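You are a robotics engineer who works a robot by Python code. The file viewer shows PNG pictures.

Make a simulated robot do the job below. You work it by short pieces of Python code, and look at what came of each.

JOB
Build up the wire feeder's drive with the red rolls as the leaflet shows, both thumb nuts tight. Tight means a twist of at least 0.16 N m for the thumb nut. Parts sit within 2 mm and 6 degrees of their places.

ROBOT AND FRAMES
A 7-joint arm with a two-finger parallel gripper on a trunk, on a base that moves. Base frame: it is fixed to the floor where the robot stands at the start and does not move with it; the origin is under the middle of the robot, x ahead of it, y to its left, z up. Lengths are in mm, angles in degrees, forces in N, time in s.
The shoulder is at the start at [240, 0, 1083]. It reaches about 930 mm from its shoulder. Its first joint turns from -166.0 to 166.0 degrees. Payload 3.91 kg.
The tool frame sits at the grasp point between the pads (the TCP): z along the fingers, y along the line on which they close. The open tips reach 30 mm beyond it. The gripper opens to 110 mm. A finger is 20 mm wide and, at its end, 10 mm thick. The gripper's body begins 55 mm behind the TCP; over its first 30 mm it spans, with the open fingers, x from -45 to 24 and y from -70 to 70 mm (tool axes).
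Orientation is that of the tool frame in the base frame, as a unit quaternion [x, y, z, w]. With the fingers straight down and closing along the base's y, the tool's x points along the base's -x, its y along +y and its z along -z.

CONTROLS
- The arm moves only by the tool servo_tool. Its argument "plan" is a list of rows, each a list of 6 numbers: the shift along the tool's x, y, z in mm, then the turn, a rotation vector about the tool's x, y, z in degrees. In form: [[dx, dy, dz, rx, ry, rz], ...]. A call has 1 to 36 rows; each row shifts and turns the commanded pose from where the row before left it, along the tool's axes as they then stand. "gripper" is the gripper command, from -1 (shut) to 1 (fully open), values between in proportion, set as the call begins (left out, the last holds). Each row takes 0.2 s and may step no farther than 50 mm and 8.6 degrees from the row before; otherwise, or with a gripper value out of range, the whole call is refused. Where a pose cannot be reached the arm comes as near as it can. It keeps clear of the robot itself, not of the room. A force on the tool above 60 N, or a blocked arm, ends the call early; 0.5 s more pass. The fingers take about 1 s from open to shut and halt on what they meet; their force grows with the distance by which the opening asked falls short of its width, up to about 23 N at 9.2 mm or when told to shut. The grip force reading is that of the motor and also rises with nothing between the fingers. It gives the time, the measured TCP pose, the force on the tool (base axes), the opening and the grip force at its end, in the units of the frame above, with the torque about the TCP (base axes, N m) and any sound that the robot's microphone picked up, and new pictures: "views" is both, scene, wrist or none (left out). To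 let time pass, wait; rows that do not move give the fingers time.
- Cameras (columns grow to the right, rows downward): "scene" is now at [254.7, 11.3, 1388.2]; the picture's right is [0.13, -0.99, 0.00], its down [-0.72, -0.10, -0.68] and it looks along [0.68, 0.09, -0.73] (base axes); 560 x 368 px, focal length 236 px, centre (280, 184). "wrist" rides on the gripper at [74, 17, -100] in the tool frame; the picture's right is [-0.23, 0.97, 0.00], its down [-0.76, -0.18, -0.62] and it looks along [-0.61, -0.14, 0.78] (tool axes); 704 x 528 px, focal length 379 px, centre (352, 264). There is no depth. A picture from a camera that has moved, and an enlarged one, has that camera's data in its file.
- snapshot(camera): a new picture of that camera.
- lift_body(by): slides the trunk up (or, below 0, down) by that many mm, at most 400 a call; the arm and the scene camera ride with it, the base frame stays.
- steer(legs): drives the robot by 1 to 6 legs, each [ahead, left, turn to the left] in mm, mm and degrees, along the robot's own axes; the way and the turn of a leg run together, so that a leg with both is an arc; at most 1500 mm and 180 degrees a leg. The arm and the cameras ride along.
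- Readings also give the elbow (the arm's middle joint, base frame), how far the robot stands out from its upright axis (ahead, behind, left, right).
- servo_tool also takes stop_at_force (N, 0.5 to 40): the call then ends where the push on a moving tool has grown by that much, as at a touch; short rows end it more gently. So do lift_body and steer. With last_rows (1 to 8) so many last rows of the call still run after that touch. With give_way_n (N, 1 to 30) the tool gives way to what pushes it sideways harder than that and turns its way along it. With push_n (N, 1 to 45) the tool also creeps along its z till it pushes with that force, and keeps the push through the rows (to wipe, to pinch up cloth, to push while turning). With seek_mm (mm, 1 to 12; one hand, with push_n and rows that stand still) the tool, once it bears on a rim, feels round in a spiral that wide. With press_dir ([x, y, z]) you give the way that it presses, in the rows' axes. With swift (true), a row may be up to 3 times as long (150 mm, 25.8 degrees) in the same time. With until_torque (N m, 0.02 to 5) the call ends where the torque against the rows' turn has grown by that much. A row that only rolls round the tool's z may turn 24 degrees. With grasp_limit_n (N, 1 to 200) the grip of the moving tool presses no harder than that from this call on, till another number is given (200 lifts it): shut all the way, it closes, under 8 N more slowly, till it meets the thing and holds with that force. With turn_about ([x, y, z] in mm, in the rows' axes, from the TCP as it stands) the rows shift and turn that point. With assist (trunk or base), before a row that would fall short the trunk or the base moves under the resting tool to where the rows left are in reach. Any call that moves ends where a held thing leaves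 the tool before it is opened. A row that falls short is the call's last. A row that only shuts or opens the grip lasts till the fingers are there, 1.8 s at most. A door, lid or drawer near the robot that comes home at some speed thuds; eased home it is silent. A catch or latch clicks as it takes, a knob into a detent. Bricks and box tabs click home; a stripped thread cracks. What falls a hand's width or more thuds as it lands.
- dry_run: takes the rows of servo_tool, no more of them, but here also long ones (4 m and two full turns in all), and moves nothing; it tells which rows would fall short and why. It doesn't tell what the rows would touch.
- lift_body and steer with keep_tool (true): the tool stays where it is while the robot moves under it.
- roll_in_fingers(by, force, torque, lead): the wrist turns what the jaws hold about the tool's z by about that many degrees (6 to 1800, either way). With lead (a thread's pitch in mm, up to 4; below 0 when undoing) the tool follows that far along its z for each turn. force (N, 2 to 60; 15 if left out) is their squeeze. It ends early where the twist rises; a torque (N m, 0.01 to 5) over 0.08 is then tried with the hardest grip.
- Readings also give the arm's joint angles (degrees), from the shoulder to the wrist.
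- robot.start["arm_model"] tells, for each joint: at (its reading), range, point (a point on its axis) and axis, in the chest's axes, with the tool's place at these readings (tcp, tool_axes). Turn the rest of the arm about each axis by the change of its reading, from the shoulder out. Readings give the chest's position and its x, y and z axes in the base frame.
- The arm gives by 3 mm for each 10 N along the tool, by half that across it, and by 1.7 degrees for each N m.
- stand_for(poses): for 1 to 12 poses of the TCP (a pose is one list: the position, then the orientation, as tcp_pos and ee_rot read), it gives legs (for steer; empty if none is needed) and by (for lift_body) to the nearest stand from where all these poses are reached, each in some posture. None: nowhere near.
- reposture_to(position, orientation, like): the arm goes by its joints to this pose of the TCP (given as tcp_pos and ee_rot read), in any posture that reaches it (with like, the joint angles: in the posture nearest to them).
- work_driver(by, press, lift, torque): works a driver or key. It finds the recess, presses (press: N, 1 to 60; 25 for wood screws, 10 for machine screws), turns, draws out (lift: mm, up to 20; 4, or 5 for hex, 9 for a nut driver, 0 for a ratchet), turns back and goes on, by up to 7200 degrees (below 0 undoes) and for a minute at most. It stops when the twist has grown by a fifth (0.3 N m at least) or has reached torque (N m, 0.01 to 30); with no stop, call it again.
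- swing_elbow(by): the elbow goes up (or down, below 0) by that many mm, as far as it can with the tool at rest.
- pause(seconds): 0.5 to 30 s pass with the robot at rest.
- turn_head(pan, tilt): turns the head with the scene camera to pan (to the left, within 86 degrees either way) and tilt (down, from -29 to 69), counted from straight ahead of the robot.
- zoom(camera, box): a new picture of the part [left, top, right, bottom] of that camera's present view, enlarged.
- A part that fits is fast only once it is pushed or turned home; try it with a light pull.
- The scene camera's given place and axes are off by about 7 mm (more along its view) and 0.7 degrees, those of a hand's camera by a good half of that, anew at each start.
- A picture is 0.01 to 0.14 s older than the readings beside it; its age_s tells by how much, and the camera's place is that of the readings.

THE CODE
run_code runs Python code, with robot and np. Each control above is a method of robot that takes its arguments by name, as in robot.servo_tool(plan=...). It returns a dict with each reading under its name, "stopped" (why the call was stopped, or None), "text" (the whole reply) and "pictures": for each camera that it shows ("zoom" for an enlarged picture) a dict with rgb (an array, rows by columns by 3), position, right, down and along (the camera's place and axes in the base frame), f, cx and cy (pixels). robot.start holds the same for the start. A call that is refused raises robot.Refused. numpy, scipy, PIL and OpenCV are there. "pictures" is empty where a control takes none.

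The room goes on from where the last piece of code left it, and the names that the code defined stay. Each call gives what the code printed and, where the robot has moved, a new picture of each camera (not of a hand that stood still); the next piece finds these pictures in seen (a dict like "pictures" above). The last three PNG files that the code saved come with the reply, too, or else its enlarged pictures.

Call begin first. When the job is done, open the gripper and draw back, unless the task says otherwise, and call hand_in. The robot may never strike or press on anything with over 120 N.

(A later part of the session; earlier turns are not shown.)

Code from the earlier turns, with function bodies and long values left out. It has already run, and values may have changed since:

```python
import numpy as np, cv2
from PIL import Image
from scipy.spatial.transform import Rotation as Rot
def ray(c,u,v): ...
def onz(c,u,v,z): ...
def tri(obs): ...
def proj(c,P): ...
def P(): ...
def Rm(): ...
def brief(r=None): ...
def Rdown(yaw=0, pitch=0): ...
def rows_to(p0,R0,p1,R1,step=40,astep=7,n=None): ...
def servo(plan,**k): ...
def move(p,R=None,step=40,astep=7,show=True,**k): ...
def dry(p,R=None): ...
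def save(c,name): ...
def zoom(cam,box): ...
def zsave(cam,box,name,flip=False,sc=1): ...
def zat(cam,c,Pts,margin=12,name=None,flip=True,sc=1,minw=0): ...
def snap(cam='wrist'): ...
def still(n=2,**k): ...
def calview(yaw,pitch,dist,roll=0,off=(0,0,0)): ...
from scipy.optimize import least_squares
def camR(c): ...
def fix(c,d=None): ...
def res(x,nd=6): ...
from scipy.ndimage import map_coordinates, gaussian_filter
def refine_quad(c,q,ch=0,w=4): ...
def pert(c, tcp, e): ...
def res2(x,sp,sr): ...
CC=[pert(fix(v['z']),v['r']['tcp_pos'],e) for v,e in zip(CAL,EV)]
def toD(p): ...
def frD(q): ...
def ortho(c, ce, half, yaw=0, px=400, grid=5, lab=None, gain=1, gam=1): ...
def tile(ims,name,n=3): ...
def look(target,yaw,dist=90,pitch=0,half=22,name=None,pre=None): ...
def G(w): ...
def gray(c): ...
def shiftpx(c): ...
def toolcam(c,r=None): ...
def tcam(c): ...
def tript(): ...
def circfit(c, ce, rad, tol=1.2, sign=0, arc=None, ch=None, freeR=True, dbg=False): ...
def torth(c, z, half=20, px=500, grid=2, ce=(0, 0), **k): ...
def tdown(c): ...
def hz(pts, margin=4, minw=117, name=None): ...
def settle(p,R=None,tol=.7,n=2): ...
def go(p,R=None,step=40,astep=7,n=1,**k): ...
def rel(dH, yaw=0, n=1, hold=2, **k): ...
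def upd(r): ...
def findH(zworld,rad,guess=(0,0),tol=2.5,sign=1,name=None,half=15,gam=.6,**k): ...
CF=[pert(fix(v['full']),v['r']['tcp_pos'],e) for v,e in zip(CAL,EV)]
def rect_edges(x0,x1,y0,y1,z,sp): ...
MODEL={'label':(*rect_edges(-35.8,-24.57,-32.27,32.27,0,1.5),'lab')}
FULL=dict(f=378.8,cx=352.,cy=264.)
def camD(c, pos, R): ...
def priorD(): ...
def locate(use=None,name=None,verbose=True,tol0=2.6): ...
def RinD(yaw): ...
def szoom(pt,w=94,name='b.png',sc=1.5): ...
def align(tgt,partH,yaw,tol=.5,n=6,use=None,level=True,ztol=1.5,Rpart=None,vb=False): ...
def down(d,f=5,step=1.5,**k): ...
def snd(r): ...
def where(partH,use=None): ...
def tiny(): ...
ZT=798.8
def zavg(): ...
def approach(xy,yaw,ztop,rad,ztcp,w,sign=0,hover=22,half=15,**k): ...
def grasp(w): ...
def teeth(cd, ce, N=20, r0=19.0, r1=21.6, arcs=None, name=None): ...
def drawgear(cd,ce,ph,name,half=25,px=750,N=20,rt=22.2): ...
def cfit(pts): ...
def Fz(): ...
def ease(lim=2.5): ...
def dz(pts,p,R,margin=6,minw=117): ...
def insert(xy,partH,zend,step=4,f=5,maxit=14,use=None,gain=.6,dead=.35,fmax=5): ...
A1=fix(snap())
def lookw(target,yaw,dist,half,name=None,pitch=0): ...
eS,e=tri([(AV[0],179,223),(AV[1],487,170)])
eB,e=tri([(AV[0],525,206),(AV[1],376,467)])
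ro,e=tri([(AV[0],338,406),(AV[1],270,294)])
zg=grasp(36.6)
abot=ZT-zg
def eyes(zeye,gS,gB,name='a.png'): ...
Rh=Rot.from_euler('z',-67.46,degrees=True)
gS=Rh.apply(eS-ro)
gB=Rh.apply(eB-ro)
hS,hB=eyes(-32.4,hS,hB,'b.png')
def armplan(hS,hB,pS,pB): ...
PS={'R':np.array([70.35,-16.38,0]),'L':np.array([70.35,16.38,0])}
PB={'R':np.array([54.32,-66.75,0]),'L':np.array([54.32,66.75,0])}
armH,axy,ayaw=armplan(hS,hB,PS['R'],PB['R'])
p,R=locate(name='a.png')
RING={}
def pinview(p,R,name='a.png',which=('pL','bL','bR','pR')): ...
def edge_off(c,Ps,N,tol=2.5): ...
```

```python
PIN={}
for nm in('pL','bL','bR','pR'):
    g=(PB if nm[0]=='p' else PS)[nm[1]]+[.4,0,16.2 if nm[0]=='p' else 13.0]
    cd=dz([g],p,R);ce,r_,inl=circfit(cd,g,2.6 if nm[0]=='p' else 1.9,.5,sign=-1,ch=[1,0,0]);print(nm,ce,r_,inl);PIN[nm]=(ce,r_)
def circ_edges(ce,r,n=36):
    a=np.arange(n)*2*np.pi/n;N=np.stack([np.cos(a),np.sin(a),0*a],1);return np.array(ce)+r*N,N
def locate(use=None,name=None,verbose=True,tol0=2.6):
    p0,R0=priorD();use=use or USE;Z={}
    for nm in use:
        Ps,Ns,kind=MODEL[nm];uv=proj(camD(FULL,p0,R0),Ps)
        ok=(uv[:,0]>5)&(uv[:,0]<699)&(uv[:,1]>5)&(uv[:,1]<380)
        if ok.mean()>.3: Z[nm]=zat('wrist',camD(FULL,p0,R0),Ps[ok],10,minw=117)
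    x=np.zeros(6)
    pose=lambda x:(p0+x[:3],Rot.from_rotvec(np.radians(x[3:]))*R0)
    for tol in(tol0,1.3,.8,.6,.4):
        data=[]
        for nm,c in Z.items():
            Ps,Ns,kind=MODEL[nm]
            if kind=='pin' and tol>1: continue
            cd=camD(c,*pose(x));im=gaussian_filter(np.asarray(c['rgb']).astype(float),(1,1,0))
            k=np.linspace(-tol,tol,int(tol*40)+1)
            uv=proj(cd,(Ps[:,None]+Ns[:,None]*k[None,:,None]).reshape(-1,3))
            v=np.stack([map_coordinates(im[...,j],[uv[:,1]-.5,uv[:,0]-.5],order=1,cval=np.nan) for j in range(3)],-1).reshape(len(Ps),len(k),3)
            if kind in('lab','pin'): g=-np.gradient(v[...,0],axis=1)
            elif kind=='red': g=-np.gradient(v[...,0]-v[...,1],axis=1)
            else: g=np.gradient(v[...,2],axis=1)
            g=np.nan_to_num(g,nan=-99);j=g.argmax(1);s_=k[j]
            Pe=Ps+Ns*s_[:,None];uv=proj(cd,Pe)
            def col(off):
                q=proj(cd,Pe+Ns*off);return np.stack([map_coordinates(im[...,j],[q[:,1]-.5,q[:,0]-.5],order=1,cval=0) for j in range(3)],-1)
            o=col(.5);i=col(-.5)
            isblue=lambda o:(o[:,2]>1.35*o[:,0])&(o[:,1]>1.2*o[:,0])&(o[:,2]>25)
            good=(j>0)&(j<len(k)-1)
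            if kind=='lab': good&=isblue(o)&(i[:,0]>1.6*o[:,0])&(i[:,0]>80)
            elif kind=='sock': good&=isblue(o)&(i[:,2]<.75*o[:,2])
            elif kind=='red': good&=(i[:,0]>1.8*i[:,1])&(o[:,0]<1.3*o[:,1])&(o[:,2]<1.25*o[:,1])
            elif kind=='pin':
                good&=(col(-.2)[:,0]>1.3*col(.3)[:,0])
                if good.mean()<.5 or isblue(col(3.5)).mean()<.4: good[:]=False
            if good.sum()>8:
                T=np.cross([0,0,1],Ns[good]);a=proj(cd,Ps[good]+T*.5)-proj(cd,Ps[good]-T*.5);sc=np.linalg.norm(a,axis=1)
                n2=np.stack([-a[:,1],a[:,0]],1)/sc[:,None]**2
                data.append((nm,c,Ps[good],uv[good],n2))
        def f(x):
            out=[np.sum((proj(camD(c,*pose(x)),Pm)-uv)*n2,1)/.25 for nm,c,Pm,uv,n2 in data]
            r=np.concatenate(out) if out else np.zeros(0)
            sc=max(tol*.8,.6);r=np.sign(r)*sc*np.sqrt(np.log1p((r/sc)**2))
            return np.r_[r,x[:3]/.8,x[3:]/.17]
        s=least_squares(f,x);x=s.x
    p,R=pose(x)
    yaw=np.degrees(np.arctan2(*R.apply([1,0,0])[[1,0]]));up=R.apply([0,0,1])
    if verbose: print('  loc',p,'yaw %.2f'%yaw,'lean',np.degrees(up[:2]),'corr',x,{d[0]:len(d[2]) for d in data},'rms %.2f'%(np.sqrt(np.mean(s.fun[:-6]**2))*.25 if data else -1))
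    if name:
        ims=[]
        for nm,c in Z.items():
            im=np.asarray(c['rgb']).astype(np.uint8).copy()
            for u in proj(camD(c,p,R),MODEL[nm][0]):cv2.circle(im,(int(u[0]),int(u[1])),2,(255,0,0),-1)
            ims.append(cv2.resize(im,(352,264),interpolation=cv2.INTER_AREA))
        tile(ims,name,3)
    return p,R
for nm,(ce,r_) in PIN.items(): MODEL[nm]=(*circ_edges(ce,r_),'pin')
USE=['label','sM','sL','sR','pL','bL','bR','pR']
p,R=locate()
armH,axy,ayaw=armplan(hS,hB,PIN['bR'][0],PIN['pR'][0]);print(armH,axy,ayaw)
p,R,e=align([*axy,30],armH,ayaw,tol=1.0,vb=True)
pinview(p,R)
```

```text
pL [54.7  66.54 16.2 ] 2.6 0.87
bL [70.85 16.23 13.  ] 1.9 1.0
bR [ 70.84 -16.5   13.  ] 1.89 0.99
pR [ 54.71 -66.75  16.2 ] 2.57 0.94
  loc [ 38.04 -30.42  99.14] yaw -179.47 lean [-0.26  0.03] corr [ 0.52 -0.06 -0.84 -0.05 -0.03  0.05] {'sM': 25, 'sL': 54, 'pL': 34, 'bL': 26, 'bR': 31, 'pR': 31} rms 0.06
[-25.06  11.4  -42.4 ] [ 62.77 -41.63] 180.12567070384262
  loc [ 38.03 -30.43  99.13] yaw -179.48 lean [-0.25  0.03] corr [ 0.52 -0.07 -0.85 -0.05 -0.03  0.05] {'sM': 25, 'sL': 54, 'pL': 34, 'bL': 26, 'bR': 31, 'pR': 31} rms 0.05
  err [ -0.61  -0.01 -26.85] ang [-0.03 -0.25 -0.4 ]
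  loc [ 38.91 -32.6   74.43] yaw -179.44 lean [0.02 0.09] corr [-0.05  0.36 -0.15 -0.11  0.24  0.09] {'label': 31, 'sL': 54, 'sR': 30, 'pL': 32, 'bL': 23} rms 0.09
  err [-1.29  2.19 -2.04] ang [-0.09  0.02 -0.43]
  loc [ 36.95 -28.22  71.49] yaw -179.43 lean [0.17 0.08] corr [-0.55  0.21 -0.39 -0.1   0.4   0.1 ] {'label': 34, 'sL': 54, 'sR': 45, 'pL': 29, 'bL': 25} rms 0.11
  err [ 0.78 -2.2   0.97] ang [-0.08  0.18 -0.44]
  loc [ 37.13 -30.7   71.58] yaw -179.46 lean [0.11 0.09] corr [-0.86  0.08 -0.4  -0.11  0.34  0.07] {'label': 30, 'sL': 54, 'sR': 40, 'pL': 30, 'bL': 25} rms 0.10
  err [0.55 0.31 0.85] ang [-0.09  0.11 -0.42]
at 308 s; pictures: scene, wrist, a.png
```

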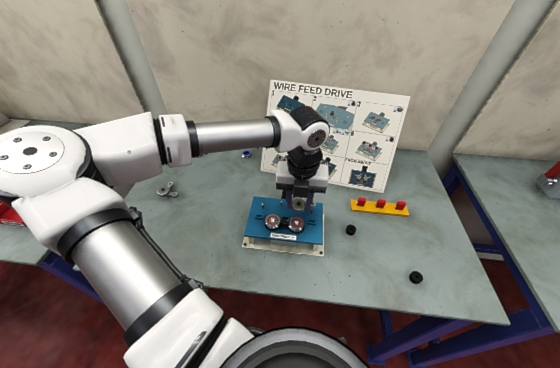

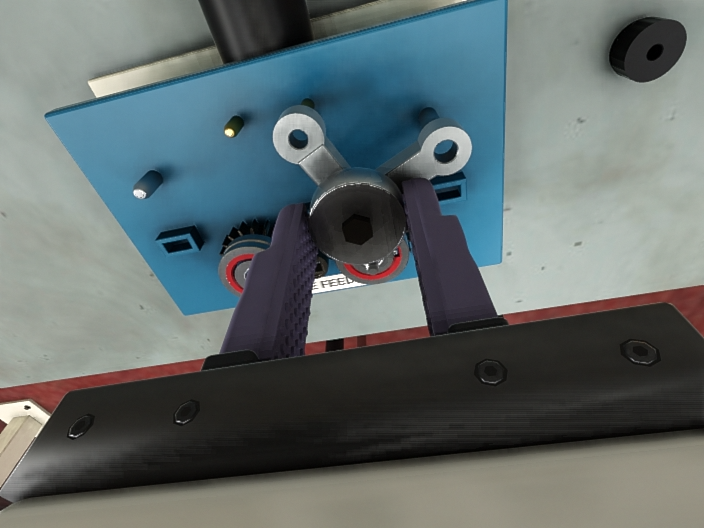

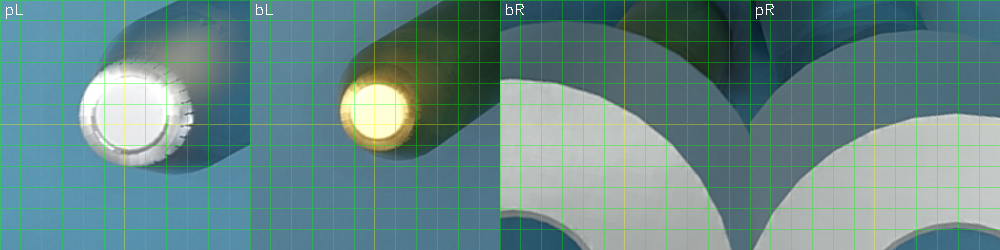

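```python
axy=np.array([62.6,-41.6])
p,R,e=align([*axy,20],armH,ayaw,tol=.6)
q=insert(axy,armH,-1.5,step=3.5)
c=hz([[-35,-20,-32],[-20,45,-32],[10,0,-20]],name='a.png')
```

```text
loc [ 37.14 -30.71  71.58] yaw -179.46 lean [0.12 0.09] corr [-0.85  0.08 -0.4  -0.11  0.34  0.07] {'label': 30, 'sL': 54, 'sR': 40, 'pL': 29, 'bL': 26} rms 0.11
  err [ 0.38  0.34 -9.15] ang [-0.09  0.12 -0.42]
  err [0.3  0.59 0.68] ang [-0.05 -0.27 -0.4 ]
  err [0.32 0.42 0.63] ang [-0.02 -0.24 -0.4 ]
  part [ 62.28 -42.02  19.38] yaw -179.5 F [-0.11  0.23 -0.68] T [0.01, 0.02, 0.02] 
  part [ 62.42 -40.58  15.41] yaw -179.5 F [-0.25  0.15 -1.18] T [0.0, 0.0, 0.01] 
  part [ 62.7  -41.69  11.41] yaw -179.5 F [-0.15 -0.12 -1.07] T [-0.01, 0.02, 0.02] 
  part [ 62.54 -41.72   8.32] yaw -179.5 F [ 0.05 -0.04 -1.41] T [0.01, -0.01, -0.01] 
  part [ 62.8  -41.54   4.33] yaw -179.5 F [ 0.16 -0.06 -1.01] T [-0.04, 0.06, -0.01] 
  part [ 62.79 -41.37  -0.11] yaw -179.5 F [-0.33  0.15 -1.28] T [-0.03, 0.03, 0.01] 
  part [ 62.63 -41.43  -0.4 ] yaw -179.5 F [2.   0.61 2.39] T [0.0, -0.01, 0.01] 
  part [ 62.64 -41.44  -0.43] yaw -179.5 F [2.27 0.63 7.52] T [0.01, -0.02, -0.02] STOP
at 320 s; pictures: scene, wrist, a.png
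```

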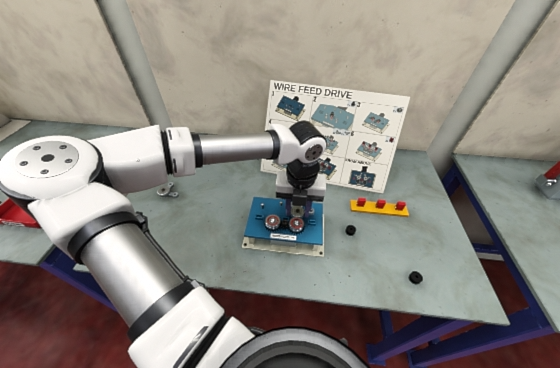

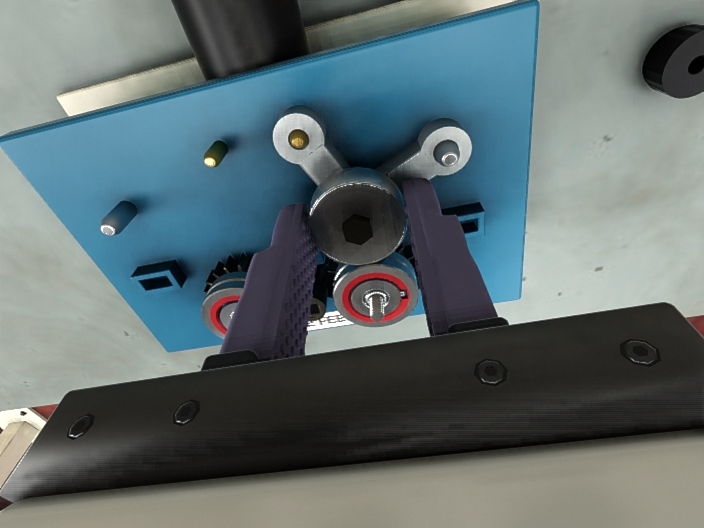

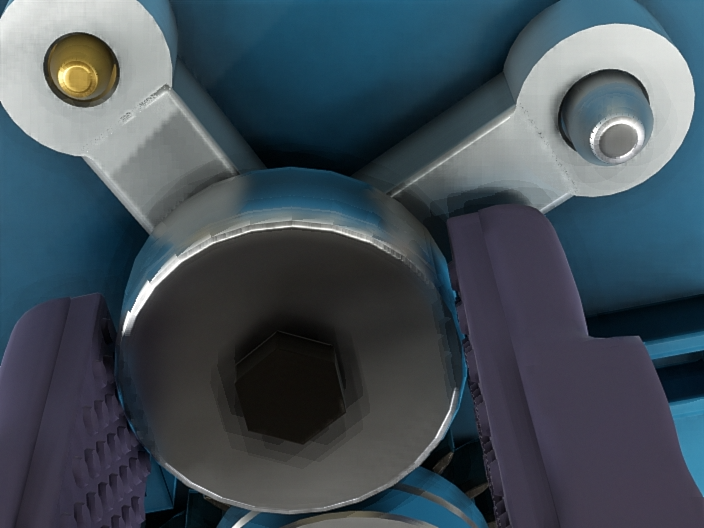

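```python
ease()
servo([[0]*6]*3,gripper=G(43));brief()
rel([0,0,65],n=6);brief()
go([840,150,975],Rdown(110),n=0)
servo([[0]*6],gripper=1)
t2=onz(A1,490,245,ZT+12);print(t2)
go([t2[0],t2[1],930],Rdown(150),n=0)
BV=[lookw(t2,150,80,44,'a.png')]
```

```text
eased [-0.03  0.23 -1.16]
t 322.0 p [819.2  48.7 903.8] z [0.006, -0.002, -1.0] yaw 171.2 F [0.4, 0.3, -0.2] T [0.01, 0.0, 0.0] w 43.0 g 0.0 J [-64.1, 105.8, 93.2, 124.6, 78.8, 78.4, -60.3] stop None
t 323.7 p [818.6  47.6 969.4] z [0.006, -0.002, -1.0] yaw 171.2 F [0.2, -0.2, 0.2] T [0.03, 0.01, -0.03] w 43.0 g 0.0 J [-65.8, 110.1, 84.8, 122.8, 70.6, 83.3, -58.2] stop None
t 326.5 p [841.  149.  973.8] z [0.001, 0.002, -1.0] yaw 110.0 F [-0.8, 0.3, 0.1] T [-0.01, 0.04, 0.02] w 43.0 g 0.0 J [-77.0, 101.4, 80.8, 118.8, 75.7, 92.4, 16.9] stop None
[969.85 446.62 810.8 ]
t 330.5 p [968.4 447.1 932.3] z [-0.001, -0.004, -1.0] yaw 149.9 F [-0.3, 0.2, 0.9] T [-0.03, -0.01, 0.02] w 109.6 g 0.1 J [-75.2, 96.9, 91.2, 65.5, 83.1, 91.9, 29.6] stop None
t 331.8 p [970.4 448.2 888.3] z [-0.001, 0.004, -1.0] yaw 150.5 F [-0.1, -0.3, -0.7] T [0.02, -0.01, 0.02] w 109.6 g 0.0 J [-75.2, 93.9, 93.5, 66.3, 85.4, 88.5, 28.5] stop None
at 332 s; pictures: scene, wrist, a.png
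```

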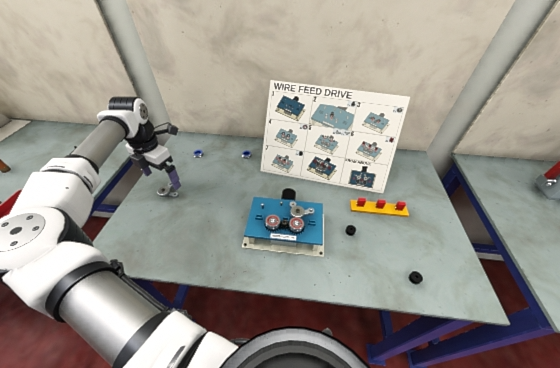

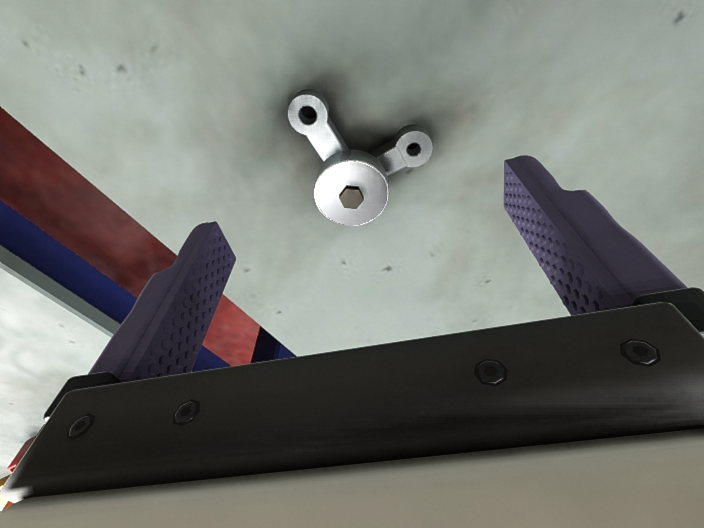

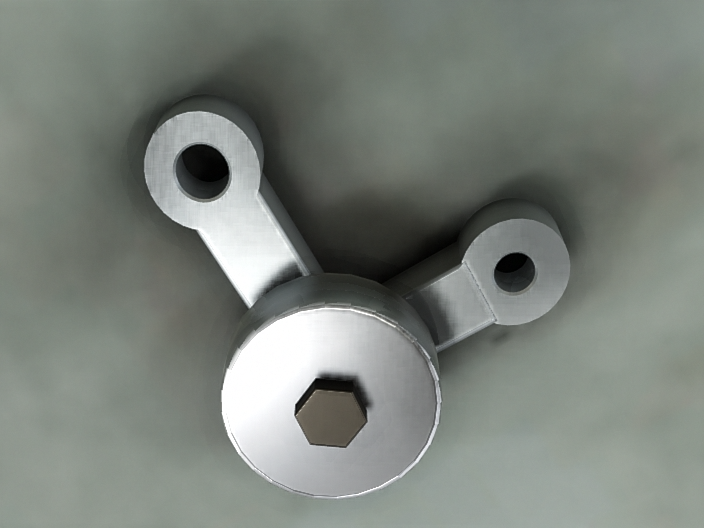

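```python
c=BV[0]
eB=circfit(c,onz(c,202,171,ZT+10),9,1.2)[0];eS=circfit(c,onz(c,516,273,ZT+10),9,1.2)[0];ro=onz(c,331,418,ZT+26.5);print(eB,eS,ro,np.linalg.norm(eB-eS))
a_t=np.degrees(np.arctan2(*(eS-eB)[[1,0]]));a_d=np.degrees(np.arctan2(*(PS['L']-PB['L'])[[1,0]]))
pyaw=(180+a_t-a_d)%360;print(a_t,a_d,'pick yaw',pyaw)
Rt=Rot.from_euler('z',a_d-a_t,degrees=True);print('roller in drive',PB['L']+Rt.apply(ro-eB))
ce=approach(ro[:2],pyaw,ZT+22,18.1,ZT+42.8,54,half=26)
```

```text
[1000.4   449.77  808.8 ] [954.54 423.81 808.8 ] [961.96 457.95 825.3 ] 52.70261319733494
-150.49042486927883 -72.34658926016861 pick yaw 101.85616439088979
roller in drive [38.42 30.81 16.5 ]
t 335.8 p [961.9 457.9 889.8] z [0.001, 0.002, -1.0] yaw 101.9 F [0.4, 0.6, 0.4] T [0.02, 0.01, 0.0] w 54.2 g 0.0 J [-76.8, 93.4, 92.7, 66.7, 85.8, 88.8, 78.0] stop None
t 337.8 p [962.  456.8 863.9] z [-0.008, -0.001, -1.0] yaw 101.6 F [0.1, -0.2, 0.4] T [0.0, 0.0, 0.02] w 54.2 g 0.1 J [-76.4, 91.6, 94.1, 66.3, 86.9, 87.4, 78.5] stop None
  in hand frame [ -0.49  -1.87 -43.1 ] r 17.38 inl 0.73
t 339.2 p [963.2 456.8 841.4] z [-0.008, -0.001, -1.0] yaw 101.4 F [-0.3, 0.0, 0.2] T [0.02, -0.01, 0.02] w 54.2 g 0.1 J [-76.0, 90.0, 95.2, 65.7, 87.9, 85.7, 78.7] stop None
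  in hand frame [ -0.48  -0.5  -20.6 ] r 17.27 inl 0.69
at 339 s; pictures: scene, wrist, a.png, b.png
```

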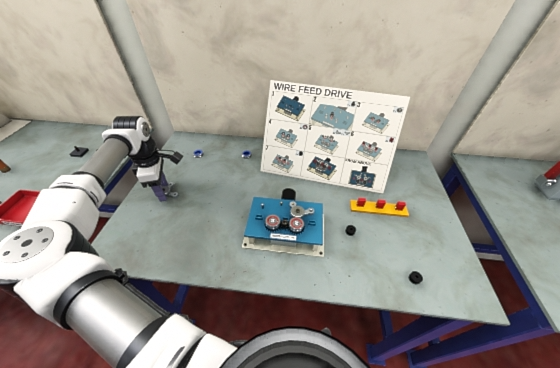

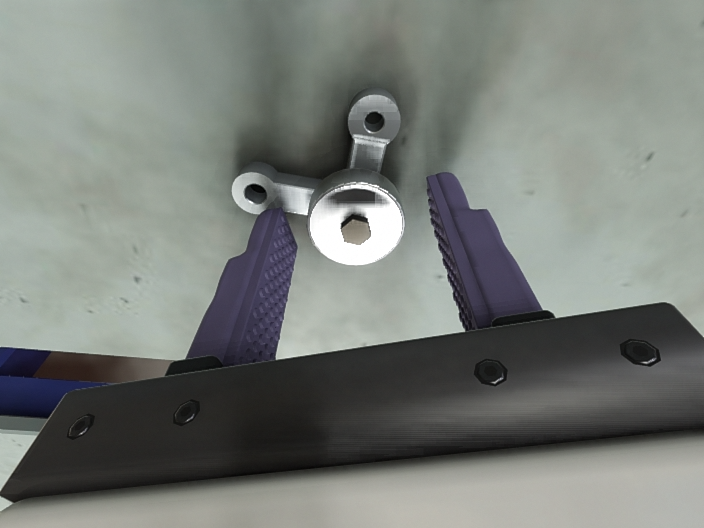

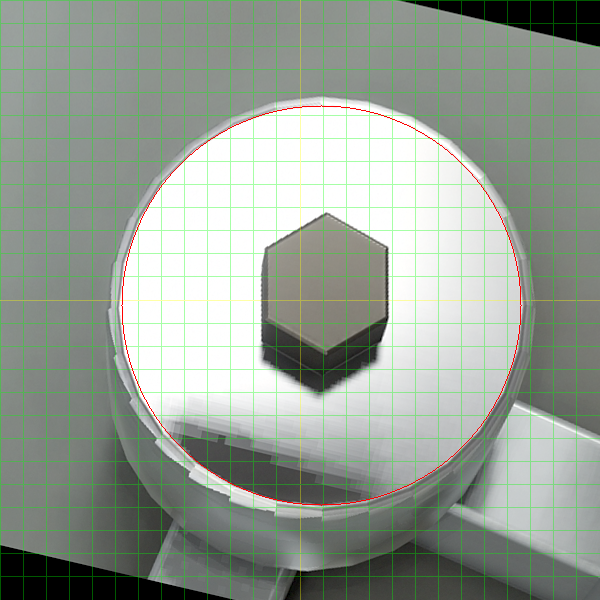

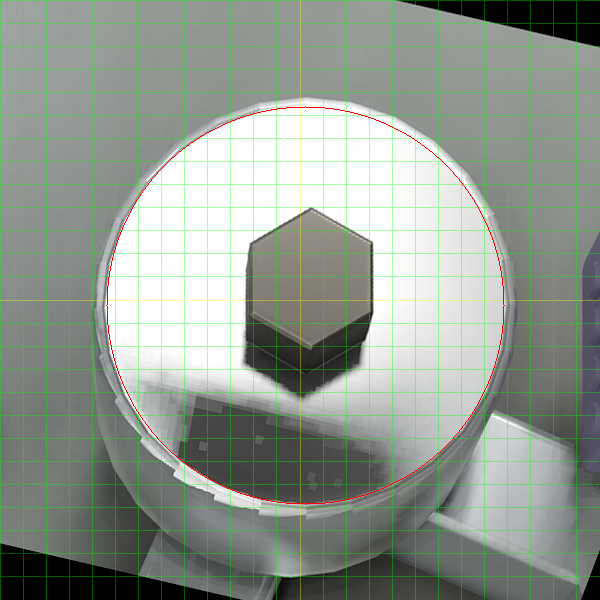

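```python
zg=grasp(36.6);abot=ZT-zg
Rh=Rot.from_euler('z',-pyaw,degrees=True)
gS=Rh.apply(eS-ro);gB=Rh.apply(eB-ro);print(gS,gB,abot)
hS,hB=eyes(abot+10,gS+[-.5,0,0],gB+[-.5,0,0])
```

```text
t 341.4 p [963.1 456.8 841.4] z [-0.01, 0.0, -1.0] yaw 101.6 F [0.8, 0.0, 0.2] T [0.01, 0.02, -0.03] w 36.3 g 23.2 J [-76.0, 90.0, 95.2, 65.7, 87.9, 85.8, 78.6] stop None
  z at grip [841.54 841.57 841.2  841.37 842.2 ]
t 343.4 p [963.4 456.8 860.2] z [-0.008, -0.001, -1.0] yaw 101.4 F [0.5, -0.3, -2.1] T [0.0, 0.01, 0.02] w 36.3 g 22.6 J [-76.1, 90.8, 93.2, 65.9, 88.0, 87.8, 78.5] stop None
[-31.89  14.28 -16.5 ] [-15.9  -35.94 -16.5 ] -42.7750120495881
  eye [-33.12  13.98 -32.78] 8.99 0.72
  eye [-16.45 -36.12 -32.78] 9.02 0.78
  spacing 52.8006696759869
at 343 s; pictures: scene, wrist, a.png
```

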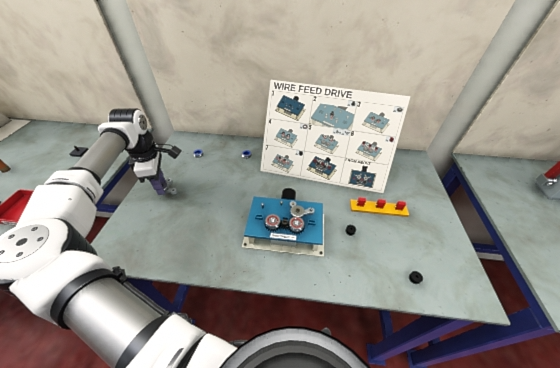

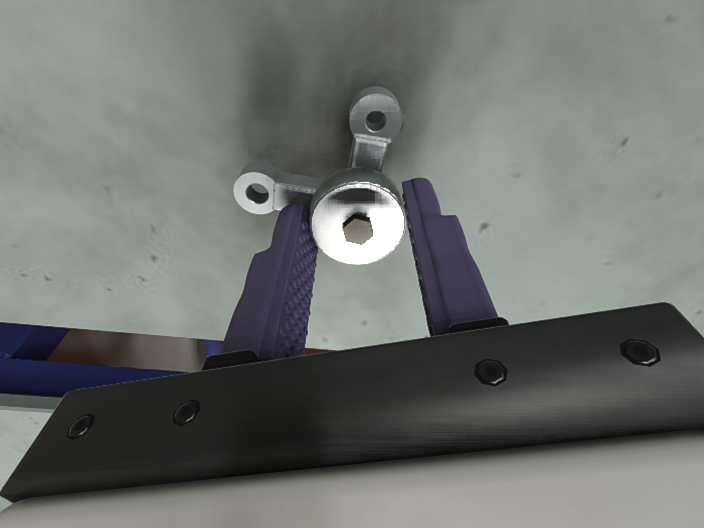

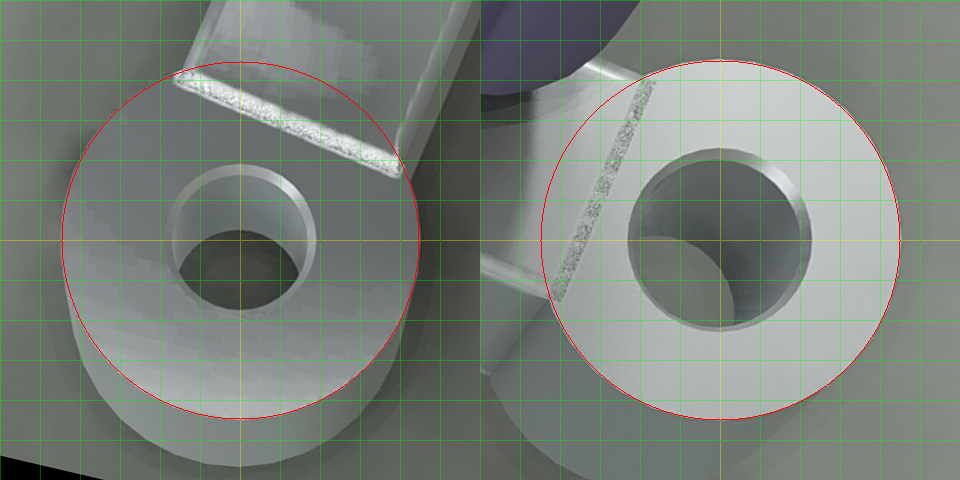

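```python
armH,axy,ayaw=armplan(hS,hB,PIN['bL'][0],PIN['pL'][0]);print(armH,axy,ayaw)
go([955,445,965],step=30,n=0)
go(frD([38,40,105]),RinD(120),step=35,n=0)
go(frD([38,30.5,98]),RinD(ayaw),step=35)
p,R=locate(name='a.png');pinview(p,R,'b.png')
```

```text
[-24.78 -11.07 -42.78] [62.77 41.39] 179.40256160488147
t 345.2 p [955.2 446.1 967. ] z [-0.008, -0.001, -1.0] yaw 101.4 F [-0.7, 0.2, -1.8] T [0.04, 0.02, 0.0] w 36.3 g 22.7 J [-77.1, 98.9, 88.0, 67.9, 82.5, 95.6, 77.0] stop None
t 348.3 p [831.3 116.7 964. ] z [0.003, 0.001, -1.0] yaw 110.8 F [0.4, -0.2, -1.3] T [-0.01, 0.0, 0.02] w 36.3 g 22.9 J [-74.2, 103.6, 82.8, 121.3, 74.9, 88.8, 11.2] stop None
t 351.1 p [828.1 108.6 958.9] z [0.002, -0.0, -1.0] yaw 170.0 F [0.0, -0.1, -1.1] T [0.01, 0.01, 0.01] w 36.3 g 22.6 J [-73.8, 110.1, 87.1, 122.1, 71.4, 81.7, -47.7] stop None
  loc [36.82 31.08 97.02] yaw 179.27 lean [ 0.09 -0.16] corr [-0.4   0.29 -0.85  0.16  0.2  -0.05] {'label': 15, 'sM': 42, 'sR': 54, 'pL': 32, 'bL': 32} rms 0.08
at 351 s; pictures: scene, wrist, a.png, b.png
```

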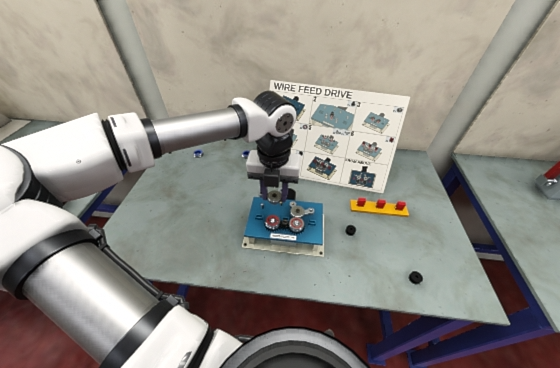

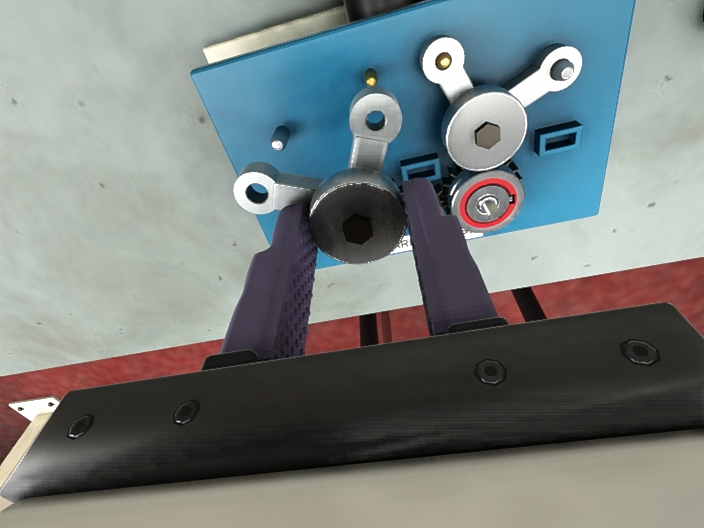

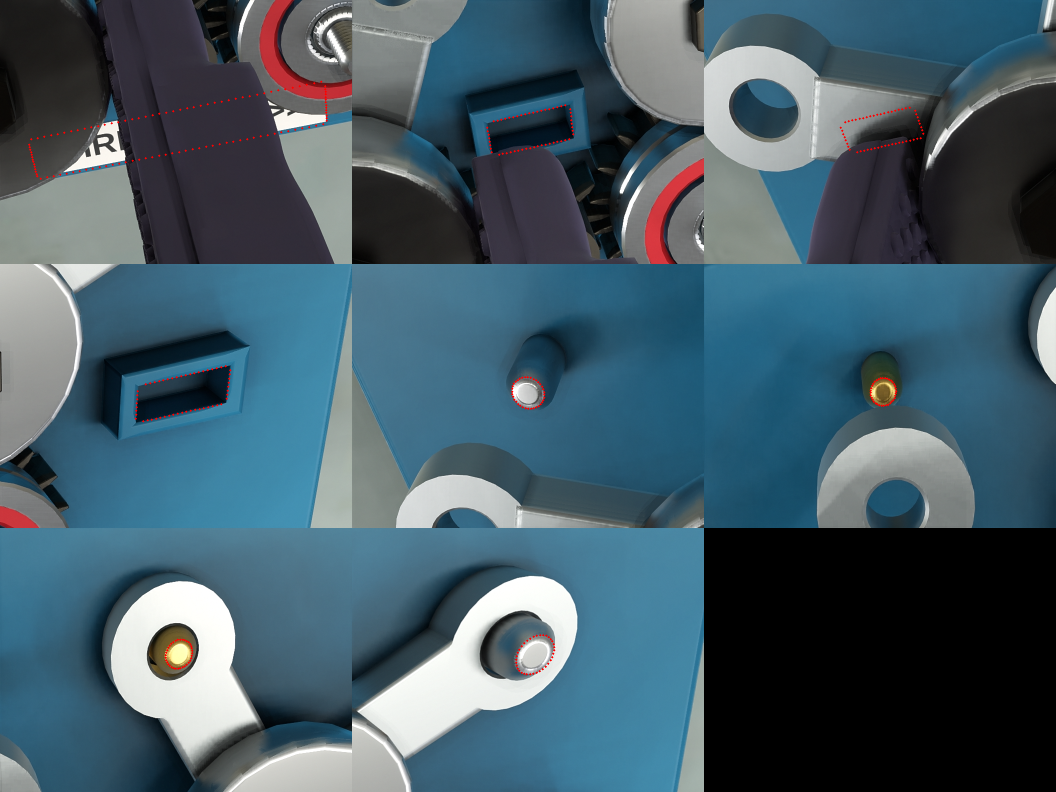

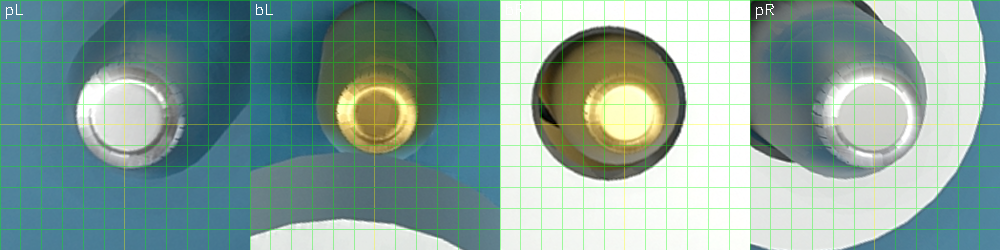

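```python
cd=dz([[0,-30.5,22]],p,R,minw=130);ce,r_,inl=circfit(cd,[0,-30.5,21.9],14.58,1.5,sign=-1,ch=[1,-1,0]);print(ce,r_,inl);MODEL['rR']=(*circ_edges(ce,r_,60),'red')
cd=dz([[70.5,-16.4,10]],p,R);ce,r_,inl=circfit(cd,[70.6,-16.4,10],9,1.2,sign=-1,ch=[1,0,0]);print(ce,r_,inl);MODEL['eR']=(*circ_edges(ce,r_,50),'lab')
USE=['label','sM','sL','sR','pL','bL','rR','eR']
axy=np.array([62.6,41.45])
p,R,e=align([*axy,30],armH,ayaw,tol=1.5)
p,R,e=align([*axy,20],armH,ayaw,tol=.6)
q=insert(axy,armH,-1.5,step=3.5)
c=hz([[-35,20,-32],[-20,-45,-32],[10,0,-20]],name='a.png')
```

```text
[  0.81 -30.26  21.9 ] 14.6 1.0
[ 70.67 -16.12  10.  ] 8.99 0.79
  loc [36.67 31.15 97.02] yaw 179.27 lean [-0.02 -0.12] corr [-0.56  0.35 -0.86  0.11  0.09 -0.05] {'sM': 42, 'sR': 54, 'pL': 32, 'bL': 31, 'rR': 60, 'eR': 33} rms 0.05
  err [  0.99  -0.55 -24.28] ang [ 0.12 -0.02  0.13]
  err [-0.36 -0.84 -0.66] ang [ 0.08 -0.06  0.13]
  loc [37.98 31.48 73.39] yaw 179.27 lean [-0.07 -0.08] corr [-0.46  0.08 -0.29  0.3   0.07 -0.05] {'sM': 17, 'sR': 54, 'rR': 60, 'eR': 33} rms 0.05
  err [ -0.36  -0.85 -10.66] ang [ 0.08 -0.07  0.13]
  err [0.33 0.19 0.35] ang [ 0.11 -0.07  0.12]
  part [62.27 41.26 19.64] yaw 179.3 F [-0.01 -0.15 -0.87] T [0.01, 0.01, -0.01] 
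  part [62.64 40.01 16.57] yaw 179.3 F [ 0.13 -0.26 -1.11] T [0.02, -0.01, 0.01] 
  part [62.61 41.82 13.23] yaw 179.2 F [-0.28 -1.2  -0.44] T [-0.03, 0.01, -0.05] 
  part [62.58 41.59  8.74] yaw 179.3 F [ 0.29 -0.58 -1.27] T [-0.02, 0.0, 0.0] 
  part [62.64 41.57  5.66] yaw 179.3 F [ 0.39  0.45 -1.77] T [0.0, 0.0, -0.03] 
  part [62.81 41.64  1.46] yaw 179.3 F [-0.11  0.04 -1.26] T [-0.03, -0.02, -0.05] 
  part [62.81 41.64  0.15] yaw 179.3 F [0.22 0.38 2.71] T [-0.03, 0.05, 0.01] 
  part [62.86 41.65  0.19] yaw 179.3 F [ 0.33 -0.15  1.6 ] T [-0.01, 0.02, 0.04] STOP
  part [62.74 41.55 -0.14] yaw 179.3 F [ 0.49 -0.53  0.6 ] T [0.01, -0.01, 0.01] STOP
at 365 s; pictures: scene, wrist, a.png
```

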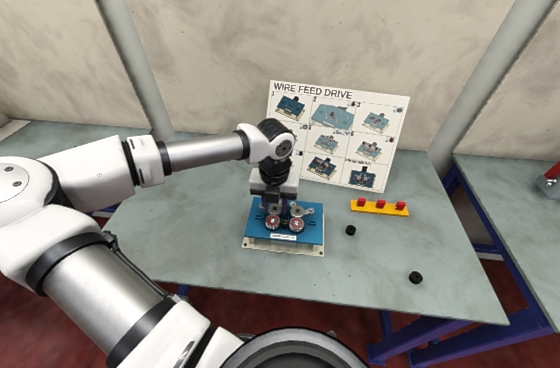

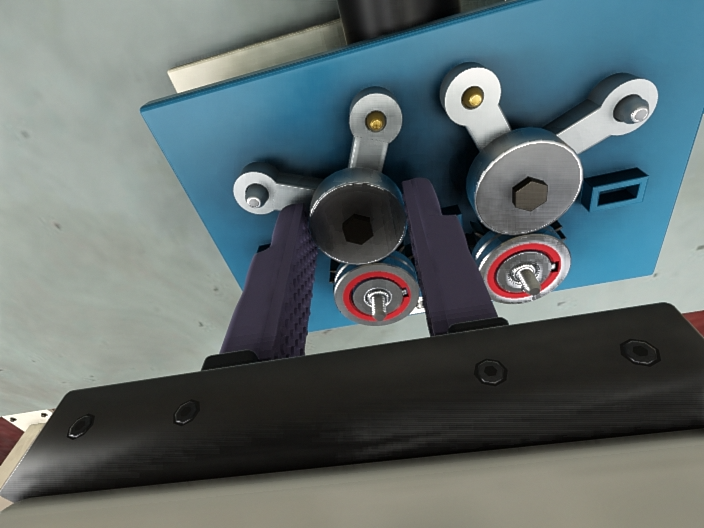

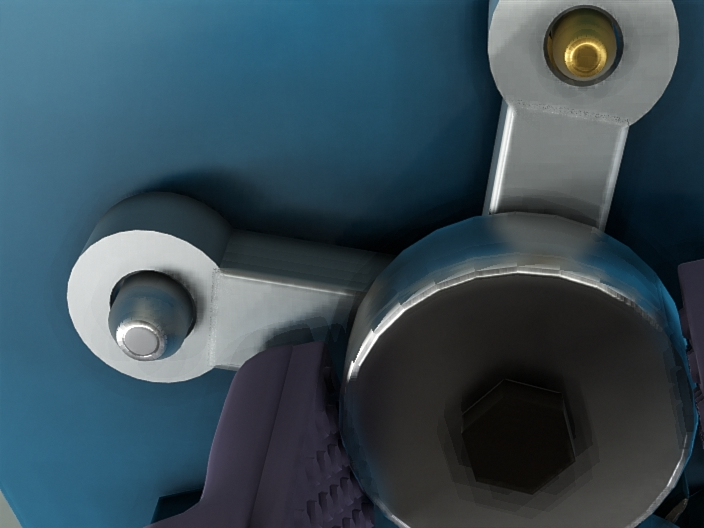

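```python
ease()
servo([[0]*6]*3,gripper=G(43));brief()
rel([0,0,65],n=6);brief()
go([790,40,985],Rdown(70),n=0)
servo([[0]*6],gripper=G(80))
go([820,-200,945],Rdown(-10),n=0)
GA=fix(snap())
```

```text
eased [ 0.4 -0.6  0.6]
t 366.0 p [828.8 108.1 905.1] z [0.002, -0.004, -1.0] yaw 170.0 F [-0.3, 0.7, -0.1] T [0.0, 0.0, -0.01] w 43.2 g 0.1 J [-72.2, 106.0, 93.7, 123.4, 78.5, 78.1, -49.7] stop None
t 367.7 p [829.3 107.4 968.1] z [0.002, -0.004, -1.0] yaw 170.0 F [-0.2, -0.4, -1.2] T [0.02, -0.02, 0.02] w 43.2 g 0.1 J [-73.6, 108.3, 84.6, 121.5, 71.7, 84.8, -48.2] stop None
t 371.6 p [791.4  39.7 986. ] z [-0.002, -0.001, -1.0] yaw 70.0 F [0.1, 0.3, 0.2] T [-0.03, -0.02, -0.03] w 43.2 g 0.1 J [-65.0, 100.3, 76.1, 126.6, 73.4, 94.7, 36.2] stop None
t 375.7 p [ 817.9 -200.9  944.3] z [-0.001, 0.006, -1.0] yaw -10.0 F [0.4, -0.4, 0.0] T [0.02, -0.02, -0.04] w 80.0 g 0.0 J [-23.8, 96.1, 84.4, 102.9, 82.8, 94.4, 100.2] stop None
at 376 s; pictures: scene, wrist
```

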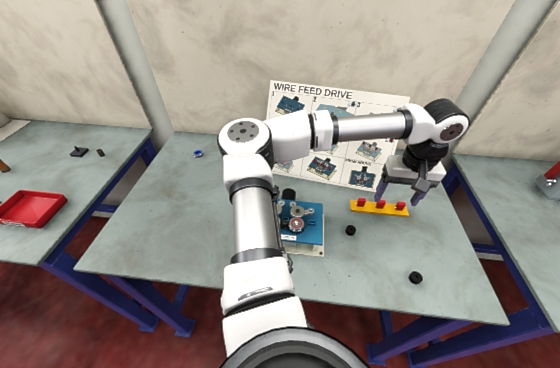

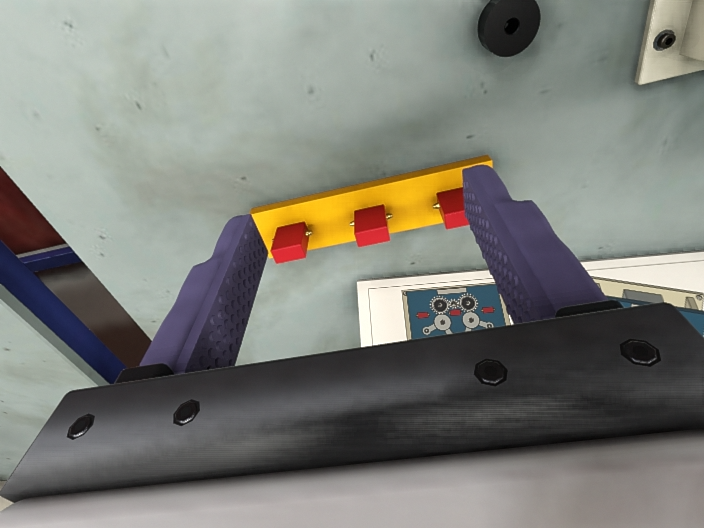

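```python
print('leaf corner',onz(GA,357,281,ZT),onz(GA,704,251,ZT))
servo([[0]*6],gripper=1)
GZ1=fix(zsave('wrist',[255,170,475,290],'a.png',True,1.4))
zsave('wrist',[400,275,517,345],'b.png',True,1.3)
go([860,-205,925],Rdown(40),n=0)
GB=fix(snap());GZ2=fix(zat('wrist',GB,[[870,-270,830],[890,-150,830]],30,name='c.png',flip=False))
```

```text
leaf corner [ 942.26 -251.65  798.8 ] [1022.59   16.75  798.8 ]
t 379.1 p [ 861.2 -203.   924.2] z [0.007, -0.002, -1.0] yaw 40.0 F [0.0, 0.0, 0.0] T [-0.01, -0.04, -0.02] w 110.3 g 0.1 J [-22.8, 96.5, 87.9, 95.7, 83.7, 91.1, 56.7] stop None
at 379 s; pictures: scene, wrist, a.png, b.png, c.png
```

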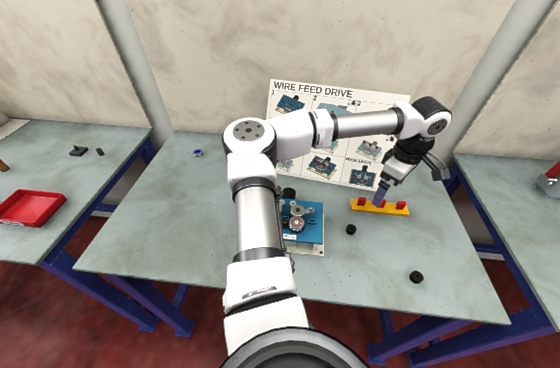

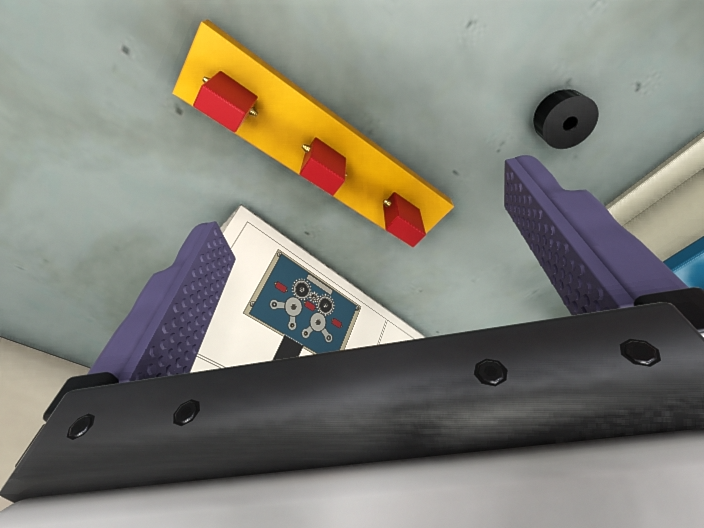

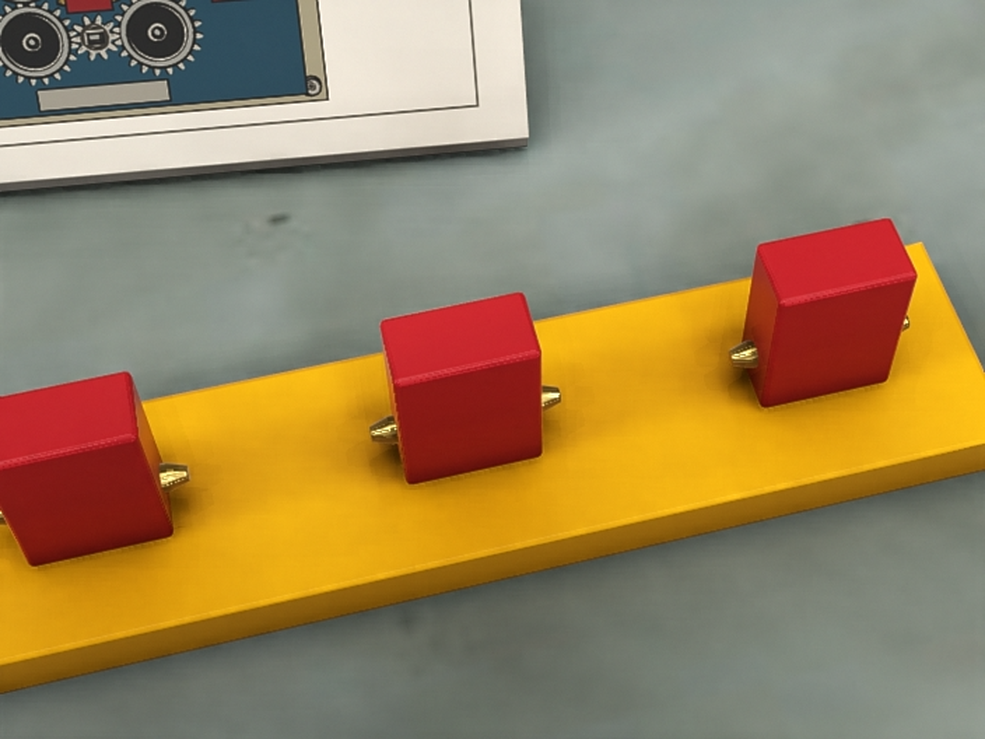

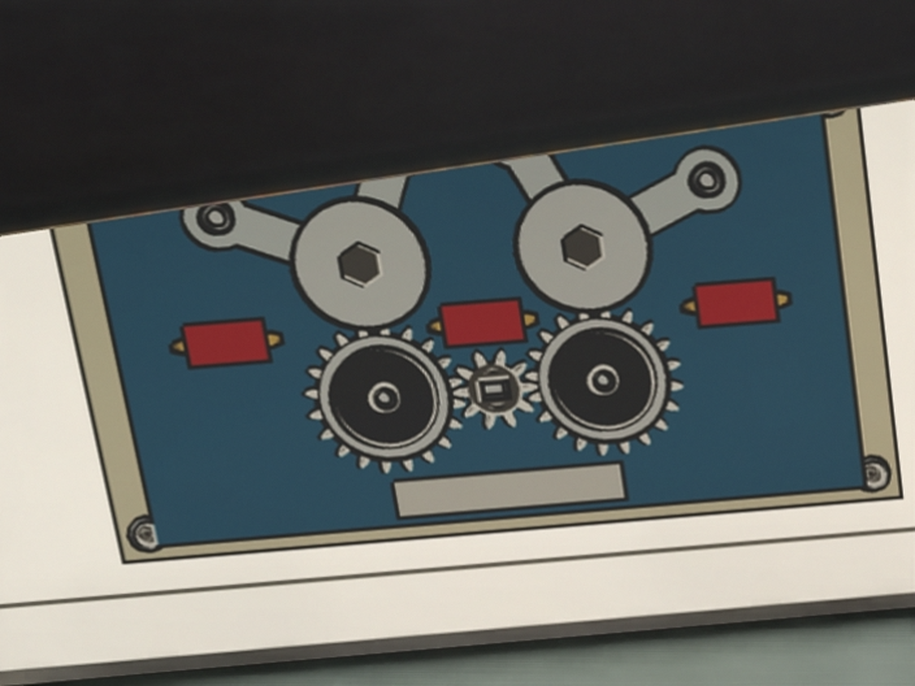

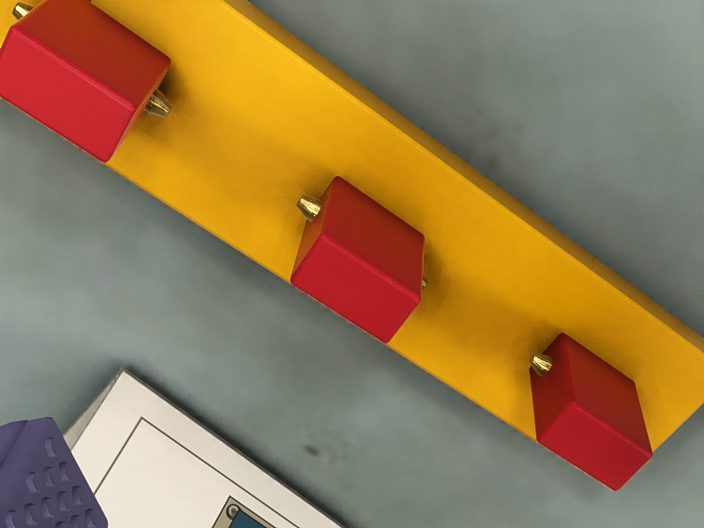

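```python
uf=lambda x,y:(704-x/1.4,528-y/1.4)
pts={}
for nm,a,b in(('BL',(381,321),(388,344)),('BR',(523,293),(290,281)),('FR',(541,353),(323,236)),('FL',(394,383),(420,298)),('bFL',(408,485),(425,235)),('bFR',(542,456),(337,176)),
   ('R_FL',(779,304),(136,109)),('R_BL',(758,245),(105,163)),('L_FR',(137,439),(573,403)),('L_BR',(130,372),(537,440))):
    pts[nm],e=tri([(GZ1,*uf(*a)),(GZ2,*b)]);print(nm,pts[nm],e)
gm=np.mean([pts[k] for k in('BL','BR','FR','FL')],0);print(gm,np.linalg.norm(pts['BL']-pts['BR']),np.linalg.norm(pts['BL']-pts['FL']))
gy=np.degrees(np.arctan2(*(pts['L_FR']-pts['R_FL'])[[1,0]]))-90;print(gy)
Image.fromarray(ortho(GB,gm,90,gy,900,10)).save('a.png')
```

```text
BL [ 885.68 -205.01  840.57] [0.01, 0.01]
BR [ 882.61 -226.2   839.83] [0.05, 0.05]
FR [ 871.55 -224.3   840.44] [0.1, 0.1]
FL [ 875.31 -203.4   839.36] [0.32, 0.32]
bFL [ 874.96 -203.27  810.67] [0.14, 0.14]
bFR [ 871.59 -224.36  810.97] [0.11, 0.11]
R_FL [ 865.86 -260.22  839.8 ] [0.11, 0.11]
R_BL [ 876.8  -262.33  839.94] [0.02, 0.02]
L_FR [ 881.04 -167.1   839.74] [0.19, 0.19]
L_BR [ 891.78 -169.08  840.1 ] [0.01, 0.01]
[ 878.79 -214.72  840.05] 21.424192575840852 10.558010991585073
-9.25456860566537
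at 379 s; pictures: a.png
```

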